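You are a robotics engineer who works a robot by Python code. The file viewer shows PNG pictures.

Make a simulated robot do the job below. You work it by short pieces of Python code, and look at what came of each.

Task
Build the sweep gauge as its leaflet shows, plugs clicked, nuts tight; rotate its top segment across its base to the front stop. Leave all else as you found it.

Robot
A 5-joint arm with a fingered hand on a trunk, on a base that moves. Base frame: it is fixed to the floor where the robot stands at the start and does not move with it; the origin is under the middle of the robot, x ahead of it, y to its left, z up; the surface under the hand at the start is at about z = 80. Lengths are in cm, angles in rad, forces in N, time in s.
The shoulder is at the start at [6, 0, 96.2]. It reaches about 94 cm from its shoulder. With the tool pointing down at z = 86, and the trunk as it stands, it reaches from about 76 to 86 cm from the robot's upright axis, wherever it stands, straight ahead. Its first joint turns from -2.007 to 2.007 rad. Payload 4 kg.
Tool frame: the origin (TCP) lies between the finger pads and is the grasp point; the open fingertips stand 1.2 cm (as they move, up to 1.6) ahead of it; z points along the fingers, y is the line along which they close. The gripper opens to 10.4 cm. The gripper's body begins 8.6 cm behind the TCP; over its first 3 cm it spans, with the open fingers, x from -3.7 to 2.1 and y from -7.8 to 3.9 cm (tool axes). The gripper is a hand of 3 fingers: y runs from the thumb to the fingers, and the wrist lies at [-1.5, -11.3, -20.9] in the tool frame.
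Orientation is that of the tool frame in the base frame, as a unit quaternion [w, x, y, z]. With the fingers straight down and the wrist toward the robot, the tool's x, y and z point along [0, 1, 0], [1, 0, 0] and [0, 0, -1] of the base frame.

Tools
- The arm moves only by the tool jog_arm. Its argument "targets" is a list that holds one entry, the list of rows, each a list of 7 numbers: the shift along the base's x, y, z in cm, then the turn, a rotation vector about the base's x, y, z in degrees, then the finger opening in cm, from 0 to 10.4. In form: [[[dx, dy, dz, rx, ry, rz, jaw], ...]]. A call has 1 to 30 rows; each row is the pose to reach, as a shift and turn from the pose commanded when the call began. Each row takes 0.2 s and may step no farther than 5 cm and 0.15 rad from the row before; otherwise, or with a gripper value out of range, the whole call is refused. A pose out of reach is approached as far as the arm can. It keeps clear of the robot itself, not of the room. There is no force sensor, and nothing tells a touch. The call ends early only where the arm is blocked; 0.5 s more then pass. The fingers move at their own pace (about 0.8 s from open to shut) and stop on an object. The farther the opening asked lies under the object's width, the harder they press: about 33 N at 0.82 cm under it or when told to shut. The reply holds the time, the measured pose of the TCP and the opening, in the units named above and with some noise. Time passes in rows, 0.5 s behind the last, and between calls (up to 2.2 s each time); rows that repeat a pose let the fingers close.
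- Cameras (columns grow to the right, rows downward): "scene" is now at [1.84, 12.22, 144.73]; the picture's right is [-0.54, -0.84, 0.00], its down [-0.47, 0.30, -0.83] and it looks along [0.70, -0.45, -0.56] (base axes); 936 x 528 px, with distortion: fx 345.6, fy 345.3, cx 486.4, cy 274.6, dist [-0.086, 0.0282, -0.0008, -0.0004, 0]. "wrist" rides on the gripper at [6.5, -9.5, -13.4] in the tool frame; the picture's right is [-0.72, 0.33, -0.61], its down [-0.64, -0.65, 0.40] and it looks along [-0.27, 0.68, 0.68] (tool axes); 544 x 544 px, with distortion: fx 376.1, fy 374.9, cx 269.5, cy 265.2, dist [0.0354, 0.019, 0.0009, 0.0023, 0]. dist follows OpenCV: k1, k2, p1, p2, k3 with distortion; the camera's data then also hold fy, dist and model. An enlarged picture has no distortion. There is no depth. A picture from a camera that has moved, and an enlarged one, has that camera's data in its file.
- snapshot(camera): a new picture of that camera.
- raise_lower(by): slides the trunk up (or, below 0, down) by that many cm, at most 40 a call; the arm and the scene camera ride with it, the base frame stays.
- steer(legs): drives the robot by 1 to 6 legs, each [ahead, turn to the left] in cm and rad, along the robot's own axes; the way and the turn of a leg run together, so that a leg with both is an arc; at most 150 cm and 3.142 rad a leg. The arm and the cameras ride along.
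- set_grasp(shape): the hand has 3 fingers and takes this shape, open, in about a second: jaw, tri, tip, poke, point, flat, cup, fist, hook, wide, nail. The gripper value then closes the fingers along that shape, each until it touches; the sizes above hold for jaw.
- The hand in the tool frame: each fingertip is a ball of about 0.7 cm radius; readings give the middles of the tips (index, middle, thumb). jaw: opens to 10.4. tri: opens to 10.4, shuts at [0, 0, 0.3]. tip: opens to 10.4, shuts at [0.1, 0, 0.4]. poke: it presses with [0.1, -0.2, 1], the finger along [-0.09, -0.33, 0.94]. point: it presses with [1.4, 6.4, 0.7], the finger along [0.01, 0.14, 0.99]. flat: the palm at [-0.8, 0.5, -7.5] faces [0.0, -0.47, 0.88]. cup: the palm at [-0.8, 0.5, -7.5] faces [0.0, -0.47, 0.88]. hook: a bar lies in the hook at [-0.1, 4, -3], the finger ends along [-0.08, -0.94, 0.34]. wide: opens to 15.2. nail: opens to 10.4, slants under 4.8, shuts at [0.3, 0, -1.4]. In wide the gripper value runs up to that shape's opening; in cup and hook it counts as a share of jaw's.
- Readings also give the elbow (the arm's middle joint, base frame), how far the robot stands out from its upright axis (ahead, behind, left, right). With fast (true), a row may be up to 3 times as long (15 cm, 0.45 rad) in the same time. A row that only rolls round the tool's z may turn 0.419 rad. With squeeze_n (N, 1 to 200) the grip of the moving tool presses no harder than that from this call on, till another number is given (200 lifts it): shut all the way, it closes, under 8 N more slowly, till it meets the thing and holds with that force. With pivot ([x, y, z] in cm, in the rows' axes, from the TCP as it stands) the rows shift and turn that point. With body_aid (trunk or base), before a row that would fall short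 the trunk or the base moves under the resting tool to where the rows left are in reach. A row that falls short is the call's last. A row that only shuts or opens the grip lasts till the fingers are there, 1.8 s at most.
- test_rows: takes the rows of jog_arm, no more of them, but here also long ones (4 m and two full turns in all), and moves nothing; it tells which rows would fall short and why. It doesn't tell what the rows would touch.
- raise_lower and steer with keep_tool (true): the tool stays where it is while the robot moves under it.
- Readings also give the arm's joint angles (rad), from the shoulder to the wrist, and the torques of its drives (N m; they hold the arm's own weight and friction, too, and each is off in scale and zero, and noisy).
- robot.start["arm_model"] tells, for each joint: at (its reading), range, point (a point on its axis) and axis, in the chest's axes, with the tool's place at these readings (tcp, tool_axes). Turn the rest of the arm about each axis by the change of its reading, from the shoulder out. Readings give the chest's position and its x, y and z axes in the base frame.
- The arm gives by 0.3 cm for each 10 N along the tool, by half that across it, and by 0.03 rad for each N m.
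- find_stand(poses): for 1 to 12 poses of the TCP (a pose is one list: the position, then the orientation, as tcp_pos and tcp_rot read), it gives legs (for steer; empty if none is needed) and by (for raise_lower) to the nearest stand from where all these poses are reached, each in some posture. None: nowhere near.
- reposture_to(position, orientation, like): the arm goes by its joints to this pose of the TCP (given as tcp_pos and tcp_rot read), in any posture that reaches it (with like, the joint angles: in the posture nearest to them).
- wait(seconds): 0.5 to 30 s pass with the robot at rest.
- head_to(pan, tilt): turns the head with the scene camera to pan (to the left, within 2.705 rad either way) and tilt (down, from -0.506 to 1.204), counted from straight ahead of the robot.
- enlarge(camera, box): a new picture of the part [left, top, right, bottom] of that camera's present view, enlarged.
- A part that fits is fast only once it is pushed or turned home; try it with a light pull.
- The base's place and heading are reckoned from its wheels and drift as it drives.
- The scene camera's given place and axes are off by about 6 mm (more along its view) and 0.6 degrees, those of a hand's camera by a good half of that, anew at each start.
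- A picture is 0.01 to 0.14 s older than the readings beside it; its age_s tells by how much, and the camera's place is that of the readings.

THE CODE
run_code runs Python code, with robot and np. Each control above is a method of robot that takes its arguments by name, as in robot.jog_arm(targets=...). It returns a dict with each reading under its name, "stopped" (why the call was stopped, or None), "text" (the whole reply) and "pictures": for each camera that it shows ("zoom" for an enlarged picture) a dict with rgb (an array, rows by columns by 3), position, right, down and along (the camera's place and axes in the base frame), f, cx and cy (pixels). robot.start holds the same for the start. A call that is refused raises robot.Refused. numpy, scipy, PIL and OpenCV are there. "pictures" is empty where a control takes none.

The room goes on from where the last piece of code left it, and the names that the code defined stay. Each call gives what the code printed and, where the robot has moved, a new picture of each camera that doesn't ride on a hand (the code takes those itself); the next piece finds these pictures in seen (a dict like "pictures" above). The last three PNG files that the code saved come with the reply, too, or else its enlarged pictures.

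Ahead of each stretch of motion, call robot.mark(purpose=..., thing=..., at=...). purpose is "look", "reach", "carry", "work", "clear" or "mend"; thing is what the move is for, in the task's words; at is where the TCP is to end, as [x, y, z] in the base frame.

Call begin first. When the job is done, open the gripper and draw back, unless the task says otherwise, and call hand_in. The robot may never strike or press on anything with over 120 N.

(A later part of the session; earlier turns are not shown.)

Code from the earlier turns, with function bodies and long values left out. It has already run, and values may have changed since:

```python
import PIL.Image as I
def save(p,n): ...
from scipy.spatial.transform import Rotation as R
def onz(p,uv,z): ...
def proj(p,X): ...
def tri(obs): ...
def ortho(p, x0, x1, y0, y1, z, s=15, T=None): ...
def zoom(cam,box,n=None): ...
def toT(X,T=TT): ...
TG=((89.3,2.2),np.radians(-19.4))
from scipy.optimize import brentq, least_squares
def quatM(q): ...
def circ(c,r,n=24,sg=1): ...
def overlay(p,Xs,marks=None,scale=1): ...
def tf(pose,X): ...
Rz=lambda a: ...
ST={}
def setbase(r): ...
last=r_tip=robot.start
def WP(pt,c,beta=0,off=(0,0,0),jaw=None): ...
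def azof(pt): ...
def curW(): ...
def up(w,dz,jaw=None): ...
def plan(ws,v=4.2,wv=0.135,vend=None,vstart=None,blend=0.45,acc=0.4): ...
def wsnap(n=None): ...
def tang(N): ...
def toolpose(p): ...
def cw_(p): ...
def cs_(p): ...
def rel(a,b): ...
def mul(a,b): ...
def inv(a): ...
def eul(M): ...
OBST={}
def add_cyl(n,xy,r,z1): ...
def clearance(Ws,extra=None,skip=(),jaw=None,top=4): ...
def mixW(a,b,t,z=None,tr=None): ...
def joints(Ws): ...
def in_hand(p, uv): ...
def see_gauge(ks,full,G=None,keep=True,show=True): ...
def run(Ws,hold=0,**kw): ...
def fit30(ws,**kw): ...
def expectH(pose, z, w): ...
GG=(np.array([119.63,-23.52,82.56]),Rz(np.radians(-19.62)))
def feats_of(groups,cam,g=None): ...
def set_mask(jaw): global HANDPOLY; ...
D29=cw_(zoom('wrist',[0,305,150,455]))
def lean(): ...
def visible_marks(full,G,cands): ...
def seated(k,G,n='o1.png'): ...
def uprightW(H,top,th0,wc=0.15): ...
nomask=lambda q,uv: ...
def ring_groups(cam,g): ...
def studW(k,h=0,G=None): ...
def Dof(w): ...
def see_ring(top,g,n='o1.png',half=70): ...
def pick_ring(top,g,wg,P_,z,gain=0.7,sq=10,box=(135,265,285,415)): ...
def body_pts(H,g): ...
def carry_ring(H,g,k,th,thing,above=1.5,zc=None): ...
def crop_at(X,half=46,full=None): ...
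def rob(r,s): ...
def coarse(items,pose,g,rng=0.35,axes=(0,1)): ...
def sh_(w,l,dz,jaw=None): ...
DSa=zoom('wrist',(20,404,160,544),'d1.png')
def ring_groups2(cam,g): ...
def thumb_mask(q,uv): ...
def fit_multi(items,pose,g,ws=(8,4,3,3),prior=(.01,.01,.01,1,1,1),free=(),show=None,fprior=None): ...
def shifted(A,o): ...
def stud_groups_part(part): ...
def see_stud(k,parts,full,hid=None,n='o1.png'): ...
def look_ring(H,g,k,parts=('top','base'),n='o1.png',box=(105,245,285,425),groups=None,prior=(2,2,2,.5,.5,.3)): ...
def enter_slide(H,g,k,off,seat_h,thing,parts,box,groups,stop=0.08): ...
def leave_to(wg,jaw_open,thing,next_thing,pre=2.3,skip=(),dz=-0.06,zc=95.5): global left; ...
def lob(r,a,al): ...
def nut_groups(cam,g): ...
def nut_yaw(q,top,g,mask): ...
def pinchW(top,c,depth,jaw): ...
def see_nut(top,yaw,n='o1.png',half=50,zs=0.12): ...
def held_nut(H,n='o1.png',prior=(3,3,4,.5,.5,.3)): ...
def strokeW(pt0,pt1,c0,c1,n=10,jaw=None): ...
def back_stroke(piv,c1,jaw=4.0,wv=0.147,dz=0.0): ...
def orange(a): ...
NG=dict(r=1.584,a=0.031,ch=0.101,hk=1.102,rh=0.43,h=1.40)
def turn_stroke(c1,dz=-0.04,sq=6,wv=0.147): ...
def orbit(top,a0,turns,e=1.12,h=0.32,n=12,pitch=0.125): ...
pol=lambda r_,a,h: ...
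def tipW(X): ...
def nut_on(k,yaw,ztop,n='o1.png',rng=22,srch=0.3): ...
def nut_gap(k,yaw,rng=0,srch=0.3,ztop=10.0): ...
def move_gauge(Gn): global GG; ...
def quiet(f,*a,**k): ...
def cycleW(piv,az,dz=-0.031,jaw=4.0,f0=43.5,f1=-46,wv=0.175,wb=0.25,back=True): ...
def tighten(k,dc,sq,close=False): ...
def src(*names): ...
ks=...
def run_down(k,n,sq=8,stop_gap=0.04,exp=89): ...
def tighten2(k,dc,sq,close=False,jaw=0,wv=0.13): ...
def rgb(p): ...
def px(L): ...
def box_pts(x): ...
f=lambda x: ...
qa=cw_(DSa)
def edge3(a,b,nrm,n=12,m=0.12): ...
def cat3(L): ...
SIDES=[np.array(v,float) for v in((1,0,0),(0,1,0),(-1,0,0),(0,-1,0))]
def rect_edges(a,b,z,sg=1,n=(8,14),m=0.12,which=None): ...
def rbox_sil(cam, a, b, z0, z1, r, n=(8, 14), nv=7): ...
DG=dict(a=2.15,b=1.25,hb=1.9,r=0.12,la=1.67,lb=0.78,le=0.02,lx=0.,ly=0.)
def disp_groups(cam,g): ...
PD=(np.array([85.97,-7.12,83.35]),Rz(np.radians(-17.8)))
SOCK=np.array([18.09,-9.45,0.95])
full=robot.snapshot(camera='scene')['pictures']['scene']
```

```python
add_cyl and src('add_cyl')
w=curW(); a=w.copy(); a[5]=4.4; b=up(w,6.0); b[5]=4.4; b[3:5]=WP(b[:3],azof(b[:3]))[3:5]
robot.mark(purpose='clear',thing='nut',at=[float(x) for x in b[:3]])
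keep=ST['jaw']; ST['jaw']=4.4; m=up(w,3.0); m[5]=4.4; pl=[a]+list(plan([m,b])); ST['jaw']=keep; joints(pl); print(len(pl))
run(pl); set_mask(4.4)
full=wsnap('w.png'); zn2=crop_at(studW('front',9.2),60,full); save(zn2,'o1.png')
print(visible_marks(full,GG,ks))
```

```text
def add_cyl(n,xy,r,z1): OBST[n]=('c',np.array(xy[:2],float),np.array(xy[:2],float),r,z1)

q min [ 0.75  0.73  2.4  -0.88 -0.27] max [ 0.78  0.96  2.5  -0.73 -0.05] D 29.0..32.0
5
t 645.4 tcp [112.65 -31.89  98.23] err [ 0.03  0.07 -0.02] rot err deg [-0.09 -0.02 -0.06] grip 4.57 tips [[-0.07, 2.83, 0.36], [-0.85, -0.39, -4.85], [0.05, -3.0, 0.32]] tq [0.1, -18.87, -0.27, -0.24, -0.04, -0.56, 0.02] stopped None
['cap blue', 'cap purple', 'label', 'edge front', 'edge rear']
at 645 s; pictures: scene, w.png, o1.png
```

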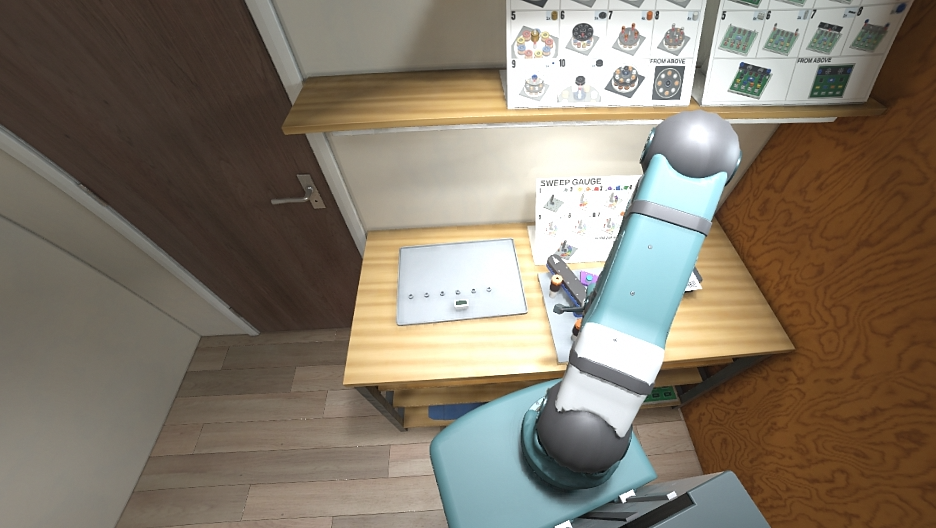

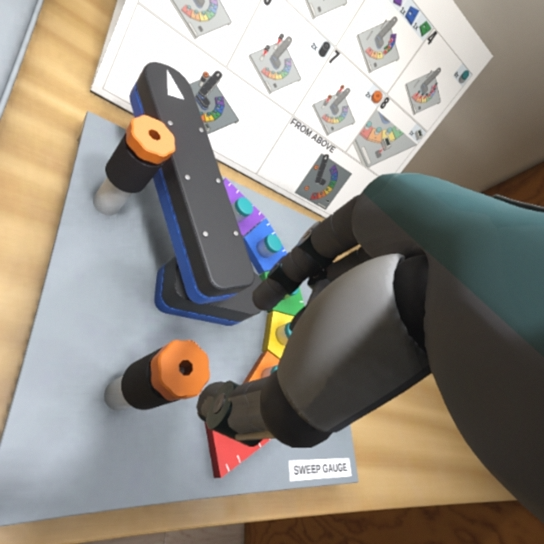

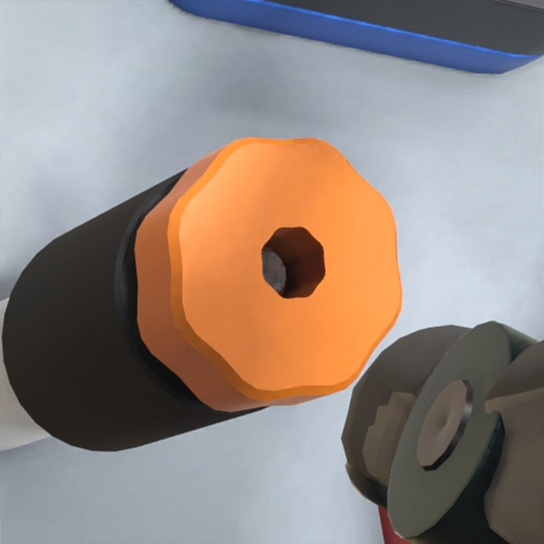

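```python
Gm=see_gauge(['cap blue','cap purple','label','edge front'],full,GG,keep=False,show=False)
e=toolpose(full)[0]-ST['p']; print('tool err',e)
for k in ('front','rear'):
    top=studW(k,9.72,Gm); z=crop_at(top-[0,0,0.5],46,full); it=[(cw_(z),nut_groups,in_hand)]
    Pq=coarse(it,(top,Rz(np.radians(12.4))),NG,rng=0.3); Pq,_=fit_multi(it,Pq,NG,ws=(10,5,3,3),prior=(.3,.3,6,.5,.5,.3),show='o1.png' if k=='rear' else None)
    print(k,tf(inv(Gm),[Pq[0]])[0],'yaw %.1f'%eul(Pq[1])[2],fit_multi.info)
SEG1=zoom('wrist',(90,50,370,330),'o2.png'); SEG1G=Gm
```

```text
gauge [119.22 -24.6   82.4 ] [  0.03  -0.08 -17.37] e 0.15 n [7, 8, 52, 50] sd [0.048, 0.067, 0.019, 0.016, 0.008, 0.019]
tool err [ 0.11  0.07 -0.19]
front [-4.15 -8.99  9.84] yaw 13.3 (0.19, [136], array([0.12, 0.1 , 0.17, 0.01, 0.  , 0.01]))
rear [-7.5   6.54  9.84] yaw 12.5 (0.1, [86], array([0.13, 0.13, 0.26, 0.01, 0.02, 0.02]))
at 645 s; pictures: o1.png, o2.png
```

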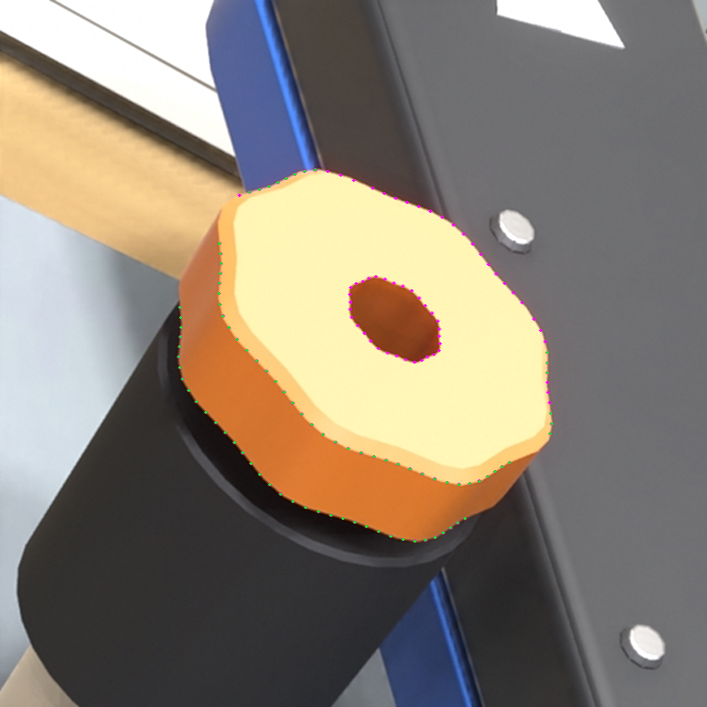

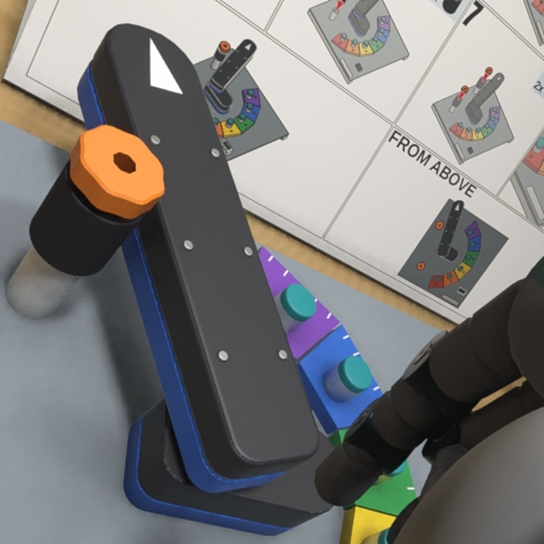

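```python
add_cyl('nutF',studW('front'),1.65,92.35)
robot.mark(purpose='reach',thing='display',at=[86.0,-7.1,83.0])
r=robot.steer(legs=[[-10,1.294],[21.5,0]]); print(r['text']); last=r
old=dict(ST); wl=curW(); setbase(r)
dR=Rz(ST['h']-old['h']); ST['p']=ST['o']+dR@(old['p']-old['o']); ST['M']=dR@old['M']
print(ST['p'],np.array(r['tcp_pos'])-ST['p'],np.degrees(R.from_matrix(quatM(r['tcp_rot'])@ST['M'].T).as_rotvec()))
print('base TG',toT([*r['robot x, y, heading'][:2],0],TG),np.degrees(ST['h'])+19.4,'az',azof(PD[0])); wsnap('w.png')
```

```text
t: 650.7
tcp_pos: [47.7, -29.08, 98.19]
tcp_rot: [0.014, -0.239, 0.971, 0.003]
grip_width: 4.57
shape: tip
fingertips: [[-0.07, 2.83, 0.36], [-0.85, -0.39, -4.85], [0.05, -3.0, 0.32]]
joint angles: [0.778, 0.733, 0.0, 2.492, 0.0, -0.728, -0.047]
joint torques: [-0.65, -19.18, -0.07, -0.08, -0.03, -0.66, 0.02]
elbow: [53.55, -39.47, 154.83]
trunk travel left (down, up): [-83.4, 15.6]
robot x, y, heading: [70.71, -64.52, 2.794]
stands out: [38.3, 28.6, 32.6, 32.6]
chest position: [70.67, -64.36, 132.07]
chest axes: [[-0.9407, 0.3394, 0.0004], [-0.3394, -0.9407, 0.0], [0.0004, -0.0001, 1.0]]
head pan, tilt: [-0.351, 0.949]
[ 47.63 -29.28  98.24] [ 0.07  0.2  -0.05] [-0.01 -0.09 -0.12]
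base TG [[  4.63 -69.11   0.  ]] 179.56080199607527 az 69.22345437719366
at 651 s; pictures: scene, w.png
```

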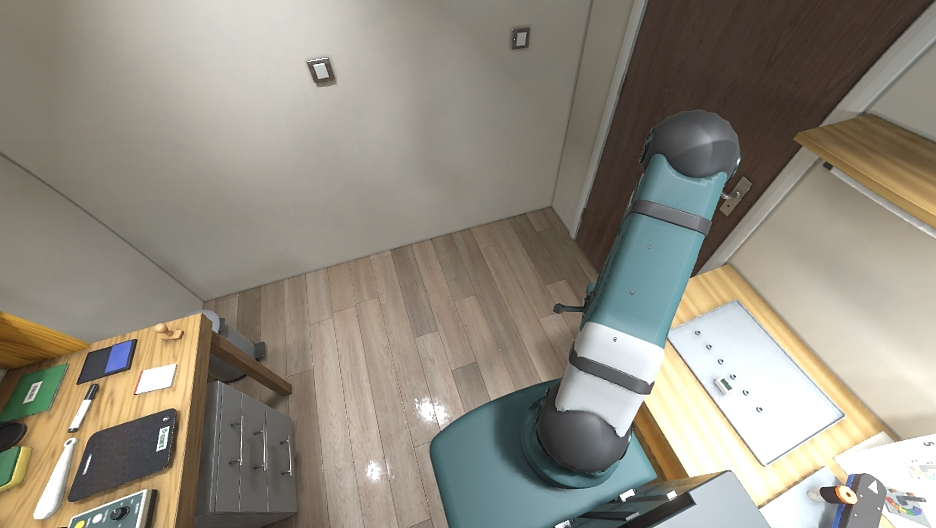

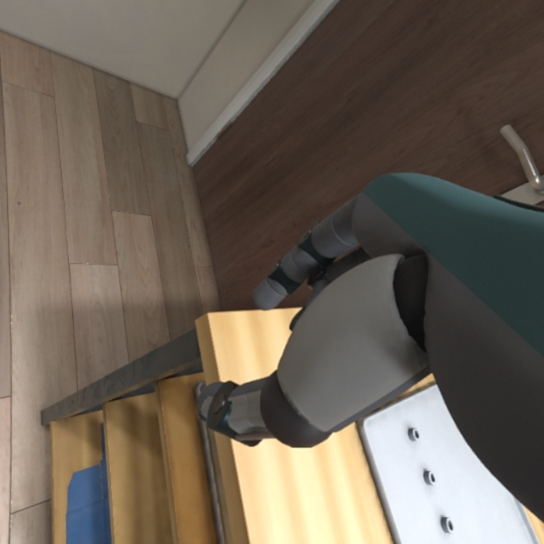

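```python
STANDS=np.array([(71.97,3.34),(76.91,1.79),(81.85,0.23),(86.79,-1.32),(91.73,-2.88),(96.66,-4.43)])
zs=zoom('scene',(668,318,808,418)); q=cs_(zs); zw=zoom('wrist',(385,415,505,535)); qw=cw_(zw)
st=[circ((*c,81.27),0.85,12)[0] for c in STANDS]
I.fromarray(overlay(q,st+[tf(PD,feats_of(disp_groups,tf(inv(PD),[q['position']])[0],DG))],None,1.3)).save('o1.png')
I.fromarray(overlay(qw,st,None,1.3)).save('o2.png')
```

```text
at 651 s; pictures: o1.png, o2.png
```

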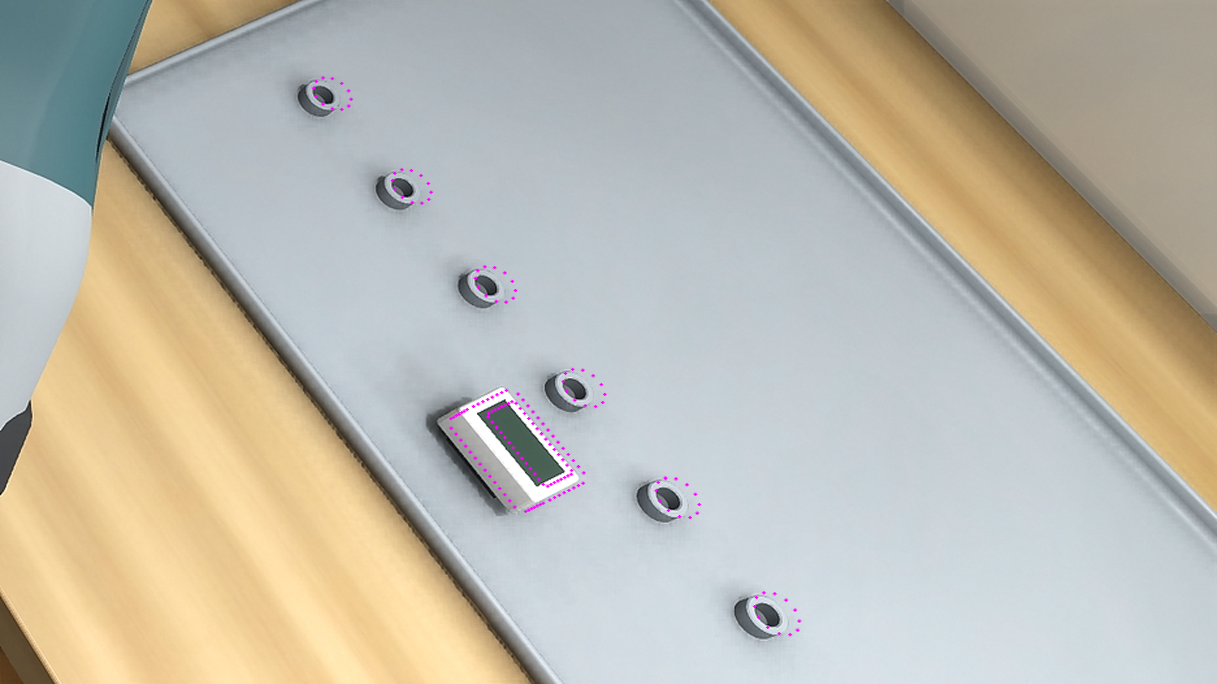

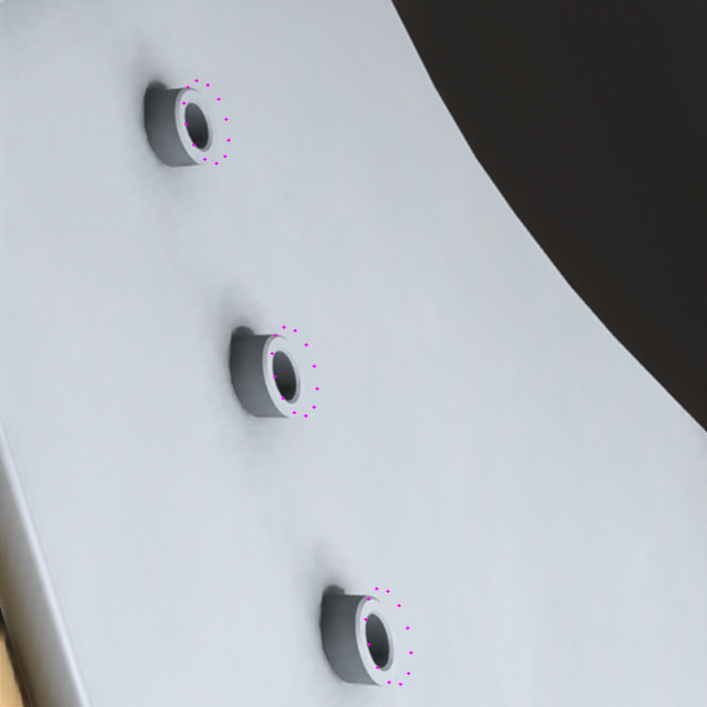

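```python
A=onz(q,(np.array([(321,94),(401,187),(484,285),(572,388),(666,496),(765,612)])+.5)/1.3-.5,81.27)[:,:2]; print((A-STANDS).round(2))
B=onz(qw,(np.array([(197,126),(285,376),(378,642)])+.5)/1.3-.5,81.27)[:,:2]; print((B-STANDS[:3]).round(2))
ang=lambda P:np.degrees(np.arctan2(*(P[-1]-P[0])[::-1])); print(ang(A),ang(STANDS))
dd=(A-STANDS).mean(0); PD1=(np.array([86.0,-7.1,83.25])+[*dd,0],Rz(np.radians(-17.6)))
wg=pinchW(PD1[0],72.4,0.8,4.6); wt=up(wg,3.0); wa=curW(); print(wg,Dof(wg),lean(wg) if 0 else '')
pl,fast=fit30([mixW(wa,wt,0.75,wa[2]-2.5,1),wt],vend=0.6); clearance(pl); joints(pl); print(len(pl),fast); print(pl.round(1))
```

```text
[[-0.31 -0.45]
 [-0.28 -0.42]
 [-0.3  -0.44]
 [-0.32 -0.42]
 [-0.33 -0.33]
 [-0.33 -0.32]]
[[-0.14 -0.39]
 [-0.17 -0.4 ]
 [-0.2  -0.41]]
-17.214875824056985 -17.468909195419045
[85.84 -7.41 82.96 -0.92 -0.09  4.6 ] 55.143173036268976 
clear: [('display', (1.8, 14, 5)), ('rimF', (3.6, 14, 0)), ('rimL', (15.9, 5, 5)), ('rimR', (20.4, 14, 5))]
q min [ 0.83  0.74  1.6  -0.74 -0.09] max [ 1.61  1.24  2.49 -0.35 -0.05] D 29.2..53.7
15 False
[[ 49.3 -28.3  98.1  -0.9  -0.    4.4]
 [ 52.4 -26.6  97.8  -0.9  -0.1   4.4]
 [ 56.1 -24.4  97.5  -0.9  -0.1   4.4]
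 [ 59.9 -22.3  97.2  -0.9  -0.1   4.5]
 [ 63.6 -20.1  96.8  -0.9  -0.1   4.5]
 [ 67.3 -18.   96.4  -0.9  -0.1   4.5]
 [ 71.  -15.9  95.7  -0.9  -0.1   4.5]
 [ 74.6 -13.9  94.8  -0.9  -0.1   4.5]
 [ 77.6 -12.1  93.5  -0.9  -0.1   4.6]
 [ 80.  -10.7  91.9  -0.9  -0.1   4.6]
 [ 81.8  -9.7  90.   -0.9  -0.1   4.6]
 [ 83.3  -8.9  88.5  -0.9  -0.1   4.6]
 [ 84.5  -8.2  87.4  -0.9  -0.1   4.6]
 [ 85.3  -7.7  86.5  -0.9  -0.1   4.6]
 [ 85.8  -7.4  86.   -0.9  -0.1   4.6]]
at 651 s; pictures: none, as the robot has not moved
```

```python
robot.mark(purpose='reach',thing='display',at=[float(x) for x in wg[:3]])
run(pl); set_mask(4.6)
full=wsnap('w.png'); zd=crop_at(PD1[0]-[0,0,0.9],75,full); save(zd,'o2.png'); e=toolpose(zd)[0]-ST['p']
it=[(cw_(zd),disp_groups,in_hand)]
Pq=coarse(it,(PD1[0]+[0,0,e[2]],PD1[1]),DG,rng=0.5)
Pq,gg=fit_multi(it,Pq,DG,ws=(14,8,4,3),prior=(.2,.2,6,.5,.5,.05),free=('a','b','hb','la','lb','r'),fprior=dict(r=.05),show='o1.png')
print(Pq[0],eul(Pq[1]),Pq[0]-PD1[0]-e,{k:round(v,3) for k,v in gg.items()},fit_multi.info)
```

```text
t 654.1 tcp [85.89 -7.23 85.93] err [ 0.05  0.18 -0.03] rot err deg [-0.19  0.03  0.22] grip 4.6 tips [[-0.03, 2.97, 0.49], [-0.85, -0.39, -4.85], [0.05, -3.0, 0.32]] tq [-0.09, -28.49, -0.21, -2.44, -0.05, -0.69, -0.07] stopped None
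[85.94 -7.08 83.26] [ -0.05   0.01 -17.37] [0.35 0.25 0.  ] {'a': np.float64(2.172), 'b': np.float64(1.268), 'hb': np.float64(2.009), 'r': np.float64(0.157), 'la': np.float64(1.687), 'lb': np.float64(0.796), 'le': 0.02, 'lx': 0.0, 'ly': 0.0} (0.06, [86], array([0.17, 0.16, 0.13, 0.03, 0.02, 0.05, 0.01, 0.02, 0.02, 0.01, 0.  , 0.04]))
at 654 s; pictures: scene, w.png, o2.png, o1.png
```

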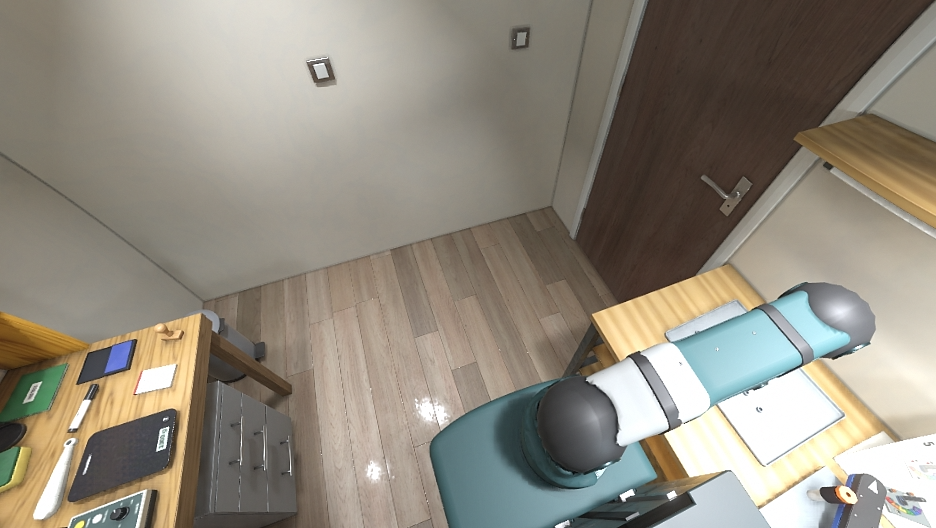

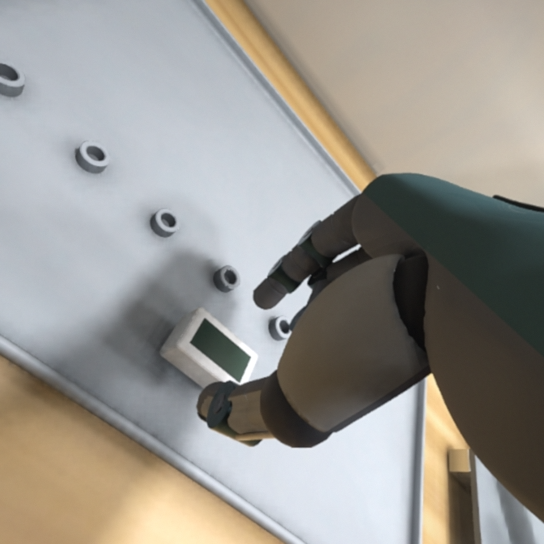

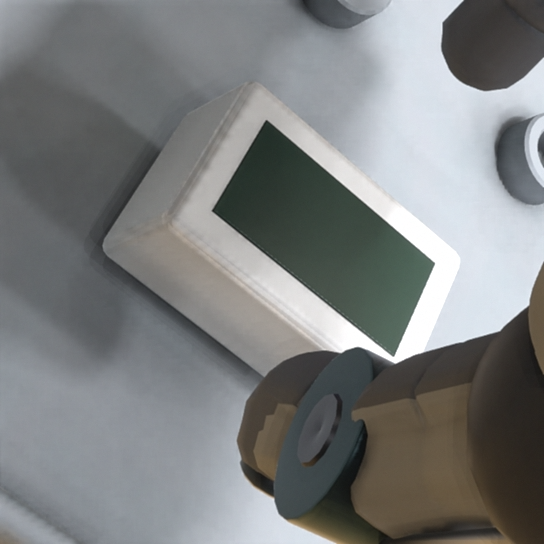

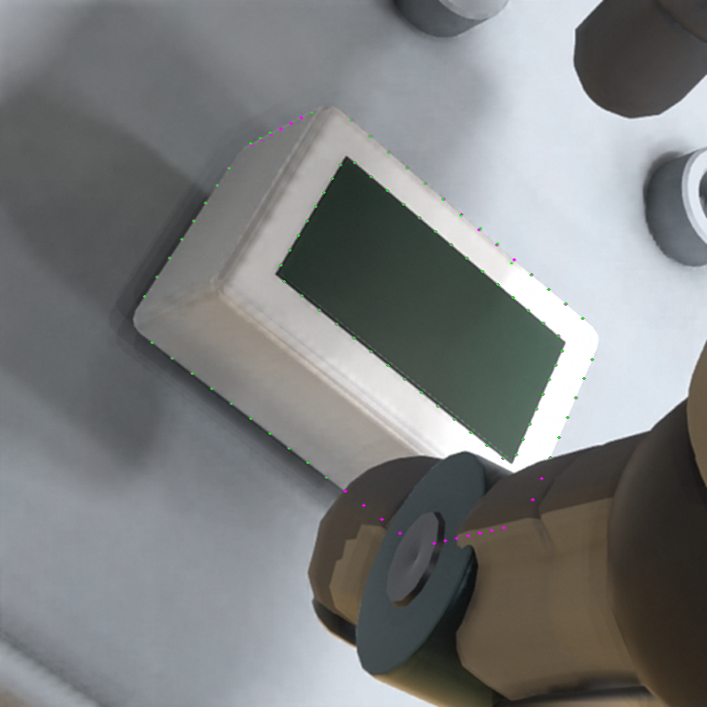

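```python
DG.update({k:float(gg[k]) for k in ('a','b','hb','la','lb','r')}); Pd3=Pq; zd3=zd; full3=full
STD=dict(rh=0.46,ro=0.72,h=0.9)
def stand_groups(cam,g):
    X,N=circ((0,0,0),g['rh'],20,1); return [((X,N,tang(N)),lambda a,b:b.mean()>a.mean()+12)]
def stand_at(q,c,ws=(10,5,3),show=None):
    it=[(q,stand_groups,in_hand)]; P_=coarse(it,(np.array([*c,81.27]),np.eye(3)),STD,rng=0.5) if q['rgb'].shape[0]==544 else (np.array([*c,81.27]),np.eye(3))
    P_,g=fit_multi(it,P_,STD,ws=ws,prior=(.01,.01,.01,.5,.5,.001),free=('rh',),show=show); return P_[0],g['rh'],fit_multi.info[:2]
W_=[stand_at(cw_(crop_at(np.array([*(c+dd),81.27]),46,full)),c+dd,show='o2.png' if i==2 else None) for i,c in enumerate(STANDS[:4])]
S_=[stand_at(q,c+dd,ws=(6,3,3)) for c in STANDS[:4]]
for a,b,c in zip(W_,S_,STANDS): print(a[0][:2]-c,a[1:],b[0][:2]-c,b[1:])
off_ws=np.mean([a[0]-b[0] for a,b in zip(W_[1:],S_[1:])],0); print(off_ws)
it=[(q,disp_groups,nomask)]
Ps,_=fit_multi(it,(PD1[0],PD1[1]),DG,ws=(8,4,3),prior=(.1,.1,3,.5,.5,.01),show='o1.png'); print(Ps[0],eul(Ps[1]),fit_multi.info)
q2=dict(q); q2['position']=np.array(q['position'])+off_ws
print(tri([(q2,proj(q,[Ps[0]])[0]),(cw_(zd3),proj(cw_(zd3),[Pd3[0]])[0])]))
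```

```text
[ 0.04 -0.16] (np.float64(0.4738899476522461), (0.07, [14])) [-0.24 -0.4 ] (np.float64(0.47906312445262184), (0.07, [20]))
[ 0.01 -0.16] (np.float64(0.4733907455867607), (0.21, [20])) [-0.25 -0.39] (np.float64(0.47704176289787403), (0.04, [20]))
[-0.02 -0.14] (np.float64(0.4730126066251288), (0.17, [20])) [-0.25 -0.38] (np.float64(0.4753238825959091), (0.04, [20]))
[-0.04 -0.13] (np.float64(0.4716620521397895), (0.07, [20])) [-0.25 -0.37] (np.float64(0.4798560865842598), (0.05, [20]))
[ 0.23  0.24 -0.  ]
[85.73 -7.3  83.25] [  0.    -0.   -17.38] (0.15, [102], array([0.1 , 0.1 , 0.33, 0.01, 0.01, 0.01]))
(array([85.96, -7.07, 83.24]), [np.float64(0.0055380452620196466), np.float64(0.005538045262031495)])
at 654 s; pictures: o2.png, o1.png
```

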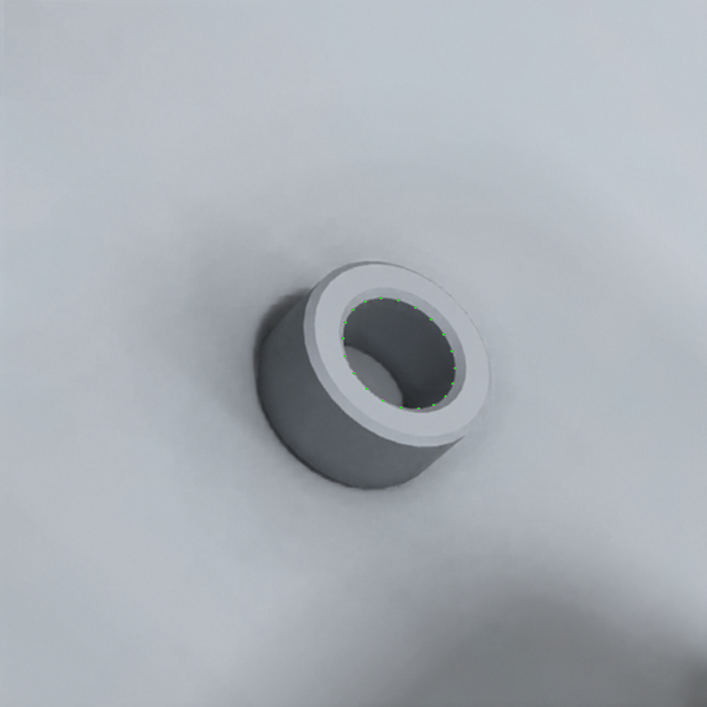

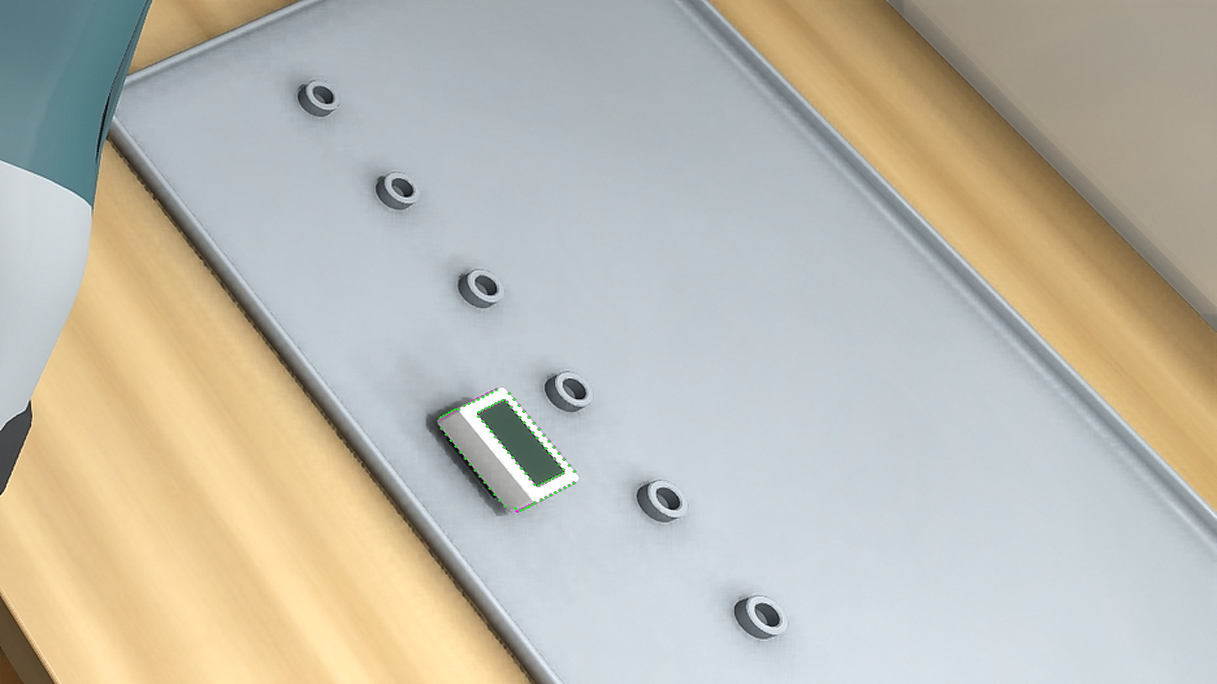

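```python
d=Pd3[0]-PD1[0]-e
w=pinchW(PD1[0]+[0.9*d[0],0.9*d[1],0],eul(Pd3[1])[2]+90,0.85,4.4); print(w)
robot.mark(purpose='reach',thing='display',at=[float(x) for x in w[:3]])
He=expectH(Pd3,zd3,w); m=up(w,1.5); pl=list(plan([m,w],vend=0.35)); wc=pl[-1].copy(); wc[5]=0; run(pl+[wc],squeeze_n=10); set_mask(2.5)
DB=(165,260,315,410)
def held_disp(H,n='o1.png',prior=(3,3,3,.5,.5,.3),ws=(20,10,5,3,3)):
    z=zoom('wrist',DB); tp=toolpose(z); it=[(cw_(z),disp_groups,in_hand)]; Pq,_=fit_multi(it,mul(tp,H),DG,ws=ws,prior=prior,show=n); H=rel(tp,Pq)
    print('display',Pq[0],'axis',np.degrees(Pq[1][:2,2]),'yaw %.2f'%eul(Pq[1])[2],'in tool',H[0],fit_multi.info); return H,Pq,z
Hd,Pd0,z=held_disp(He); print(He[0]); wsnap('w.png')
```

```text
[86.16 -7.18 82.91 -0.92 -0.1   4.4 ]
t 656.9 tcp [86.18 -6.98 82.85] err [ 0.02  0.2  -0.06] rot err deg [-0.23  0.22 -0.13] grip 2.26 tips [[0.02, 1.71, 0.42], [-0.83, -0.39, -5.28], [-0.02, -1.81, 0.26]] tq [-0.31, -30.03, -0.04, -2.21, -0.07, -0.62, 0.01] stopped None
display [85.96 -6.99 83.23] axis [-0.24  0.62] yaw -17.59 in tool [ 0.06 -0.05 -0.35] (0.11, [51], array([0.17, 0.17, 0.19, 0.01, 0.01, 0.03]))
[ 0.07 -0.1  -0.35]
at 657 s; pictures: scene, o1.png, w.png
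```

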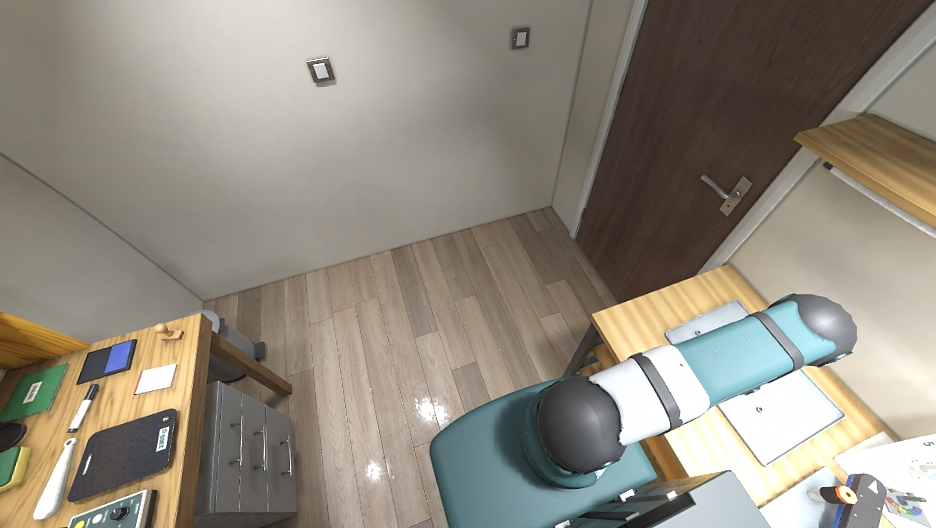

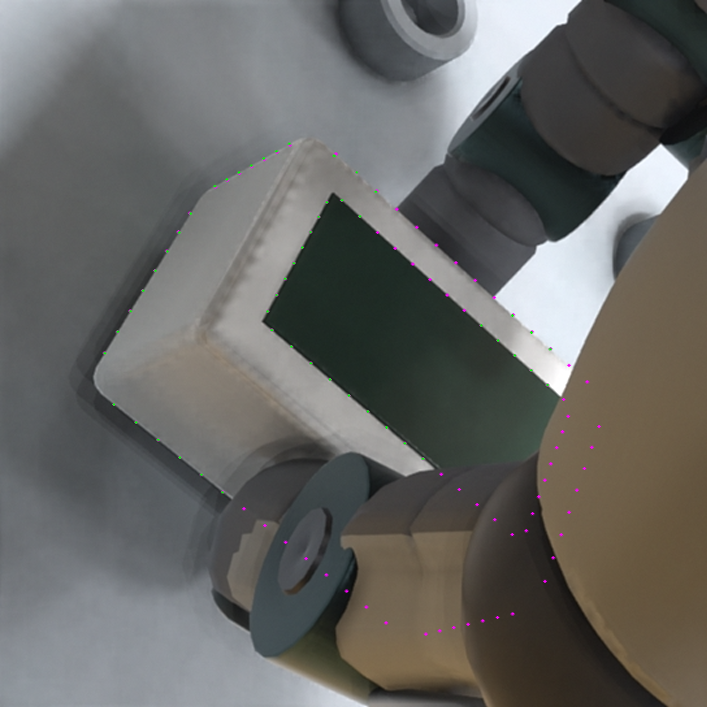

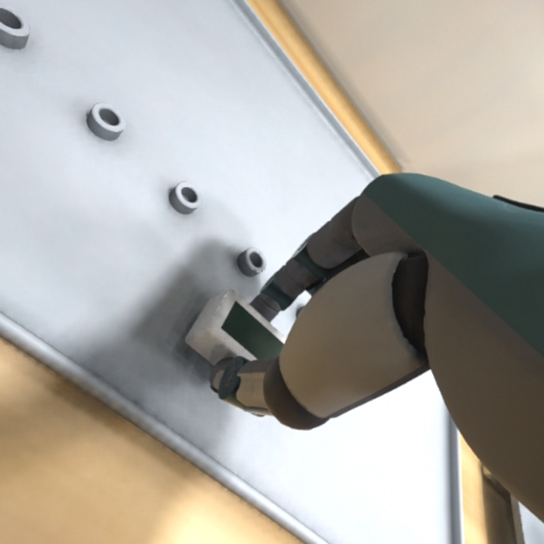

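```python
OBST.pop('display'); w=curW(); wpick=w.copy(); AZP=azof(Pd0[0])
u=np.array([np.cos(np.radians(AZP)),np.sin(np.radians(AZP)),0])
b=w.copy(); b[:3]+=-u*10+[0,0,97-w[2]]
robot.mark(purpose='carry',thing='display',at=[float(x) for x in tf(GG,[SOCK+[0,0,1.6]])[0]])
pl=plan([up(w,1.4),up(w,6),b],vstart=0.4); print(pl.round(2)); joints(pl)
run(pl)
Hd2,Pq,z=held_disp(Hd); print(np.degrees(R.from_matrix(Hd2[1]@Hd[1].T).as_rotvec())); full=wsnap('w.png'); zst=crop_at(Pd3[0]-[0,0,2.4],46,full); save(zst,'o2.png'); full4=full
```

```text
[[ 86.16  -7.18  83.61  -0.92  -0.1    0.  ]
 [ 86.16  -7.18  85.01  -0.92  -0.1    0.  ]
 [ 86.15  -7.2   87.09  -0.92  -0.1    0.  ]
 [ 85.7   -8.39  89.5   -0.92  -0.1    0.  ]
 [ 84.83 -10.69  91.93  -0.92  -0.1    0.  ]
 [ 83.8  -13.42  94.31  -0.92  -0.1    0.  ]
 [ 83.02 -15.48  96.08  -0.92  -0.1    0.  ]
 [ 82.62 -16.53  97.    -0.92  -0.1    0.  ]]
q min [ 1.61  0.83  1.54 -0.46 -0.1 ] max [ 1.61  1.31  2.13 -0.33 -0.1 ] D 40.3..55.1
t 658.9 tcp [ 82.79 -16.44  97.09] err [0.17 0.09 0.09] rot err deg [-0.15 -0.02  0.04] grip 2.28 tips [[0.02, 1.71, 0.42], [-0.84, -0.3, -5.94], [-0.02, -1.81, 0.26]] tq [-1.13, -24.65, -0.15, -1.48, -0.04, -0.58, 0.04] stopped None
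display [ 82.88 -16.48  97.47] axis [-0.65  0.62] yaw -17.78 in tool [ 0.04 -0.02 -0.31] (0.16, [51], array([0.17, 0.16, 0.18, 0.01, 0.01, 0.03]))
[-0.19 -0.19  0.06]
at 659 s; pictures: scene, o1.png, w.png, o2.png
```

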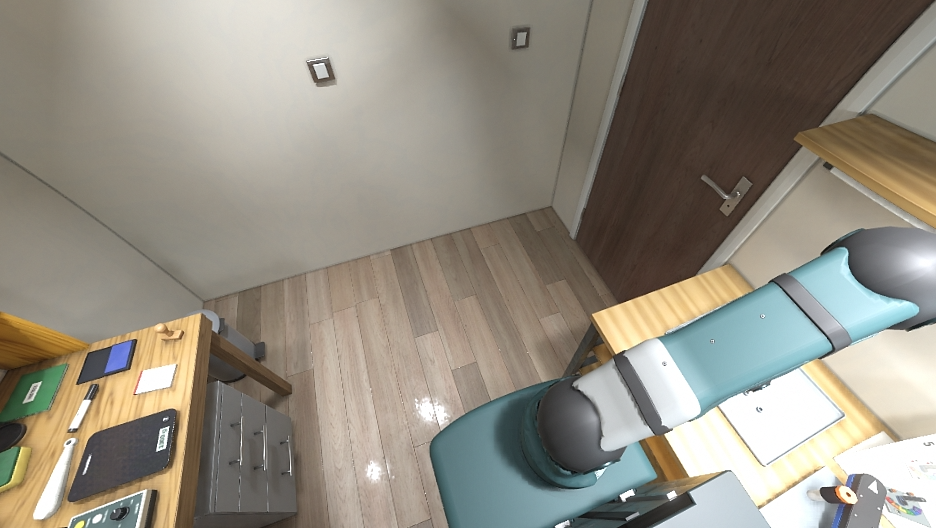

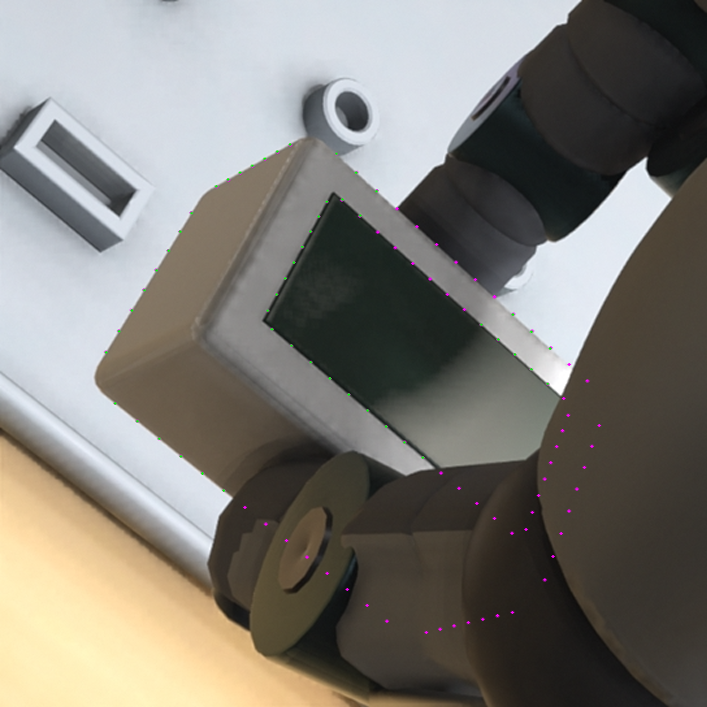

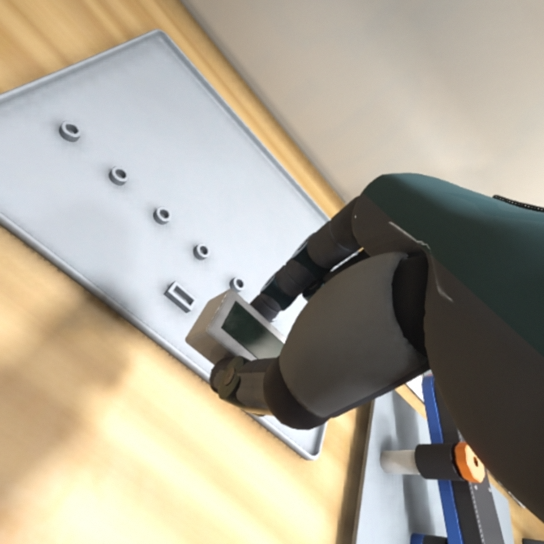

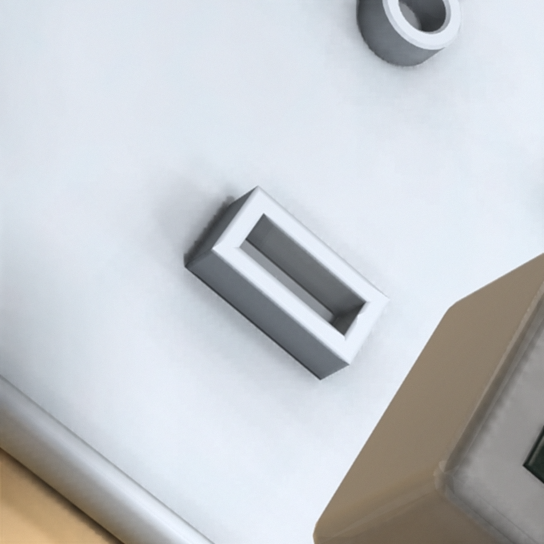

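```python
qq=cw_(zst); Hc=onz(qq,[(263.5,212),(370,302),(344,337),(238,249)],81.3); Oc=onz(qq,[(259,186),(389,298),(350,365),(212,251)],81.3)
W4=[stand_at(cw_(crop_at(np.array([*(c+[0,-0.15]),81.27]),46,full4)),c+[0,-0.15]) for c in STANDS[:4]]
o34=np.mean([a[0]-b[0] for a,b in zip(W4[2:],W_[2:])],0); print('pic offset',o34,[ (a[0]-b[0]).round(2) for a,b in zip(W4,W_)])
print('hole in display frame',tf(inv(Pd3),Hc-o34).round(2),tf(inv(Pd3),Oc-o34).round(2))
Sx=tf(GG,[SOCK])[0]+[0,-0.15,0]; hd=np.array([np.cos(ST['h']),np.sin(ST['h'])])
want=azof(Pq[0])+(eul(GG[1])[2]-eul(Pq[1])[2]); print(azof(Pq[0]),want)
fdr=lambda d:np.degrees(np.arctan2(*(Sx[:2]-(ST['sh'][:2]-d*hd))[::-1]))-want
dr=brentq(fdr,30,80); print(dr,toT([*(ST['o'][:2]-dr*hd),0],TG))
```

```text
pic offset [ 0.29 -0.02 -0.  ] [array([ 0.23, -0.02, -0.  ]), array([ 0.26, -0.02, -0.  ]), array([ 0.28, -0.02, -0.  ]), array([ 0.3 , -0.02, -0.  ])]
hole in display frame [[-1.07  0.36 -1.96]
 [ 1.14  0.38 -1.96]
 [ 1.09 -0.42 -1.96]
 [-1.06 -0.45 -1.96]] [[-1.36  0.66 -1.96]
 [ 1.37  0.67 -1.96]
 [ 1.41 -0.73 -1.96]
 [-1.36 -0.77 -1.96]]
68.7227293639767 69.14008491129785
55.900416888629515 [[ 60.44 -69.4    0.  ]]
at 659 s; pictures: 1424_zoom.png, 1425_zoom.png, 1426_zoom.png
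```

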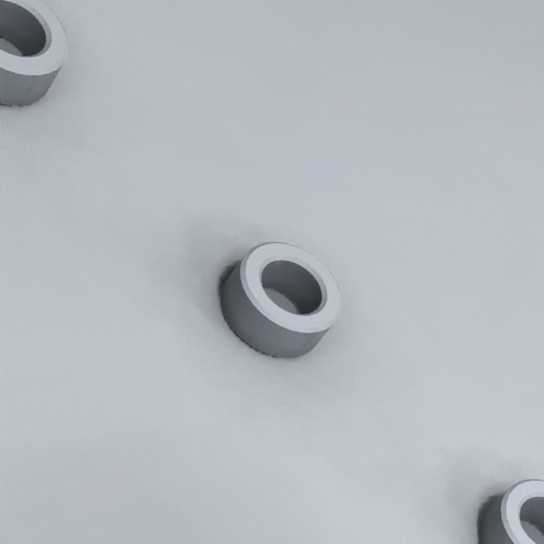

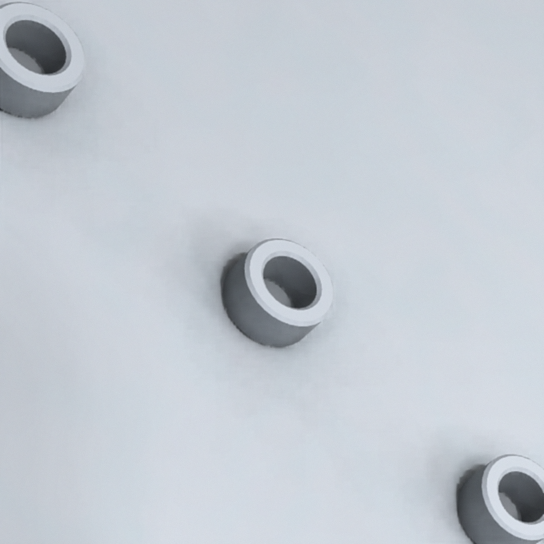

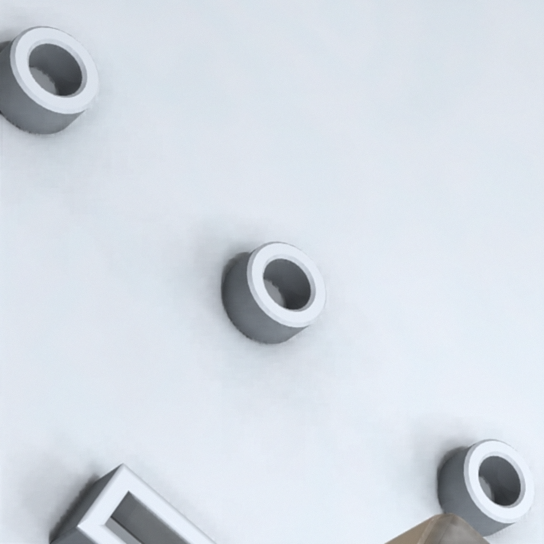

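```python
def after_base(r):
    global last
    last=r; old=dict(ST); setbase(r)
    dR=Rz(ST['h']-old['h']); ST['p']=ST['o']+dR@(old['p']-old['o']); ST['M']=dR@old['M']
    print('stopped',r['stopped'],ST['p'],np.array(r['tcp_pos'])-ST['p'],np.degrees(R.from_matrix(quatM(r['tcp_rot'])@ST['M'].T).as_rotvec()))
    print('base TG',toT([*r['robot x, y, heading'][:2],0],TG),np.degrees(ST['h'])+19.4)
Hd=Hd2
robot.mark(purpose='carry',thing='display',at=[float(x) for x in tf(GG,[SOCK+[0,0,1.6]])[0]])
r=robot.steer(legs=[[-float(dr),0]]); after_base(r); print(r['text'])
Hd,Pq,z=held_disp(Hd); full=wsnap('w.png'); print(visible_marks(full,GG,ks))
```

```text
stopped None [135.1  -35.86  97.01] [0.12 0.12 0.03] [-0.24 -0.01 -0.05]
base TG [[ 59.7  -69.59   0.  ]] 178.9499064534143
t: 662.4
tcp_pos: [135.22, -35.74, 97.04]
tcp_rot: [0.031, 0.159, 0.987, -0.007]
grip_width: 2.28
shape: tip
fingertips: [[0.02, 1.71, 0.42], [-0.84, -0.3, -5.94], [-0.02, -1.81, 0.26]]
joint angles: [1.618, 0.831, 0.0, 2.119, 0.0, -0.454, -0.106]
joint torques: [-0.49, -24.21, -0.02, -1.58, -0.04, -0.63, 0.04]
elbow: [127.52, -55.97, 152.27]
trunk travel left (down, up): [-83.4, 15.6]
robot x, y, heading: [122.5, -83.27, 2.786]
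stands out: [28.6, 28.6, 32.6, 53.6]
chest position: [122.64, -83.55, 132.08]
chest axes: [[-0.937, 0.3494, 0.0005], [-0.3494, -0.937, 0.0001], [0.0005, -0.0001, 1.0]]
head pan, tilt: [-0.351, 0.949]
display [135.18 -35.6   97.44] axis [-0.51  0.75] yaw -18.26 in tool [ 0.05 -0.03 -0.33] (0.16, [51], array([0.17, 0.17, 0.18, 0.01, 0.01, 0.03]))
['cap yellow', 'cap green', 'cap blue', 'cap purple', 'edge right', 'edge rear']
at 662 s; pictures: scene, o1.png, w.png
```

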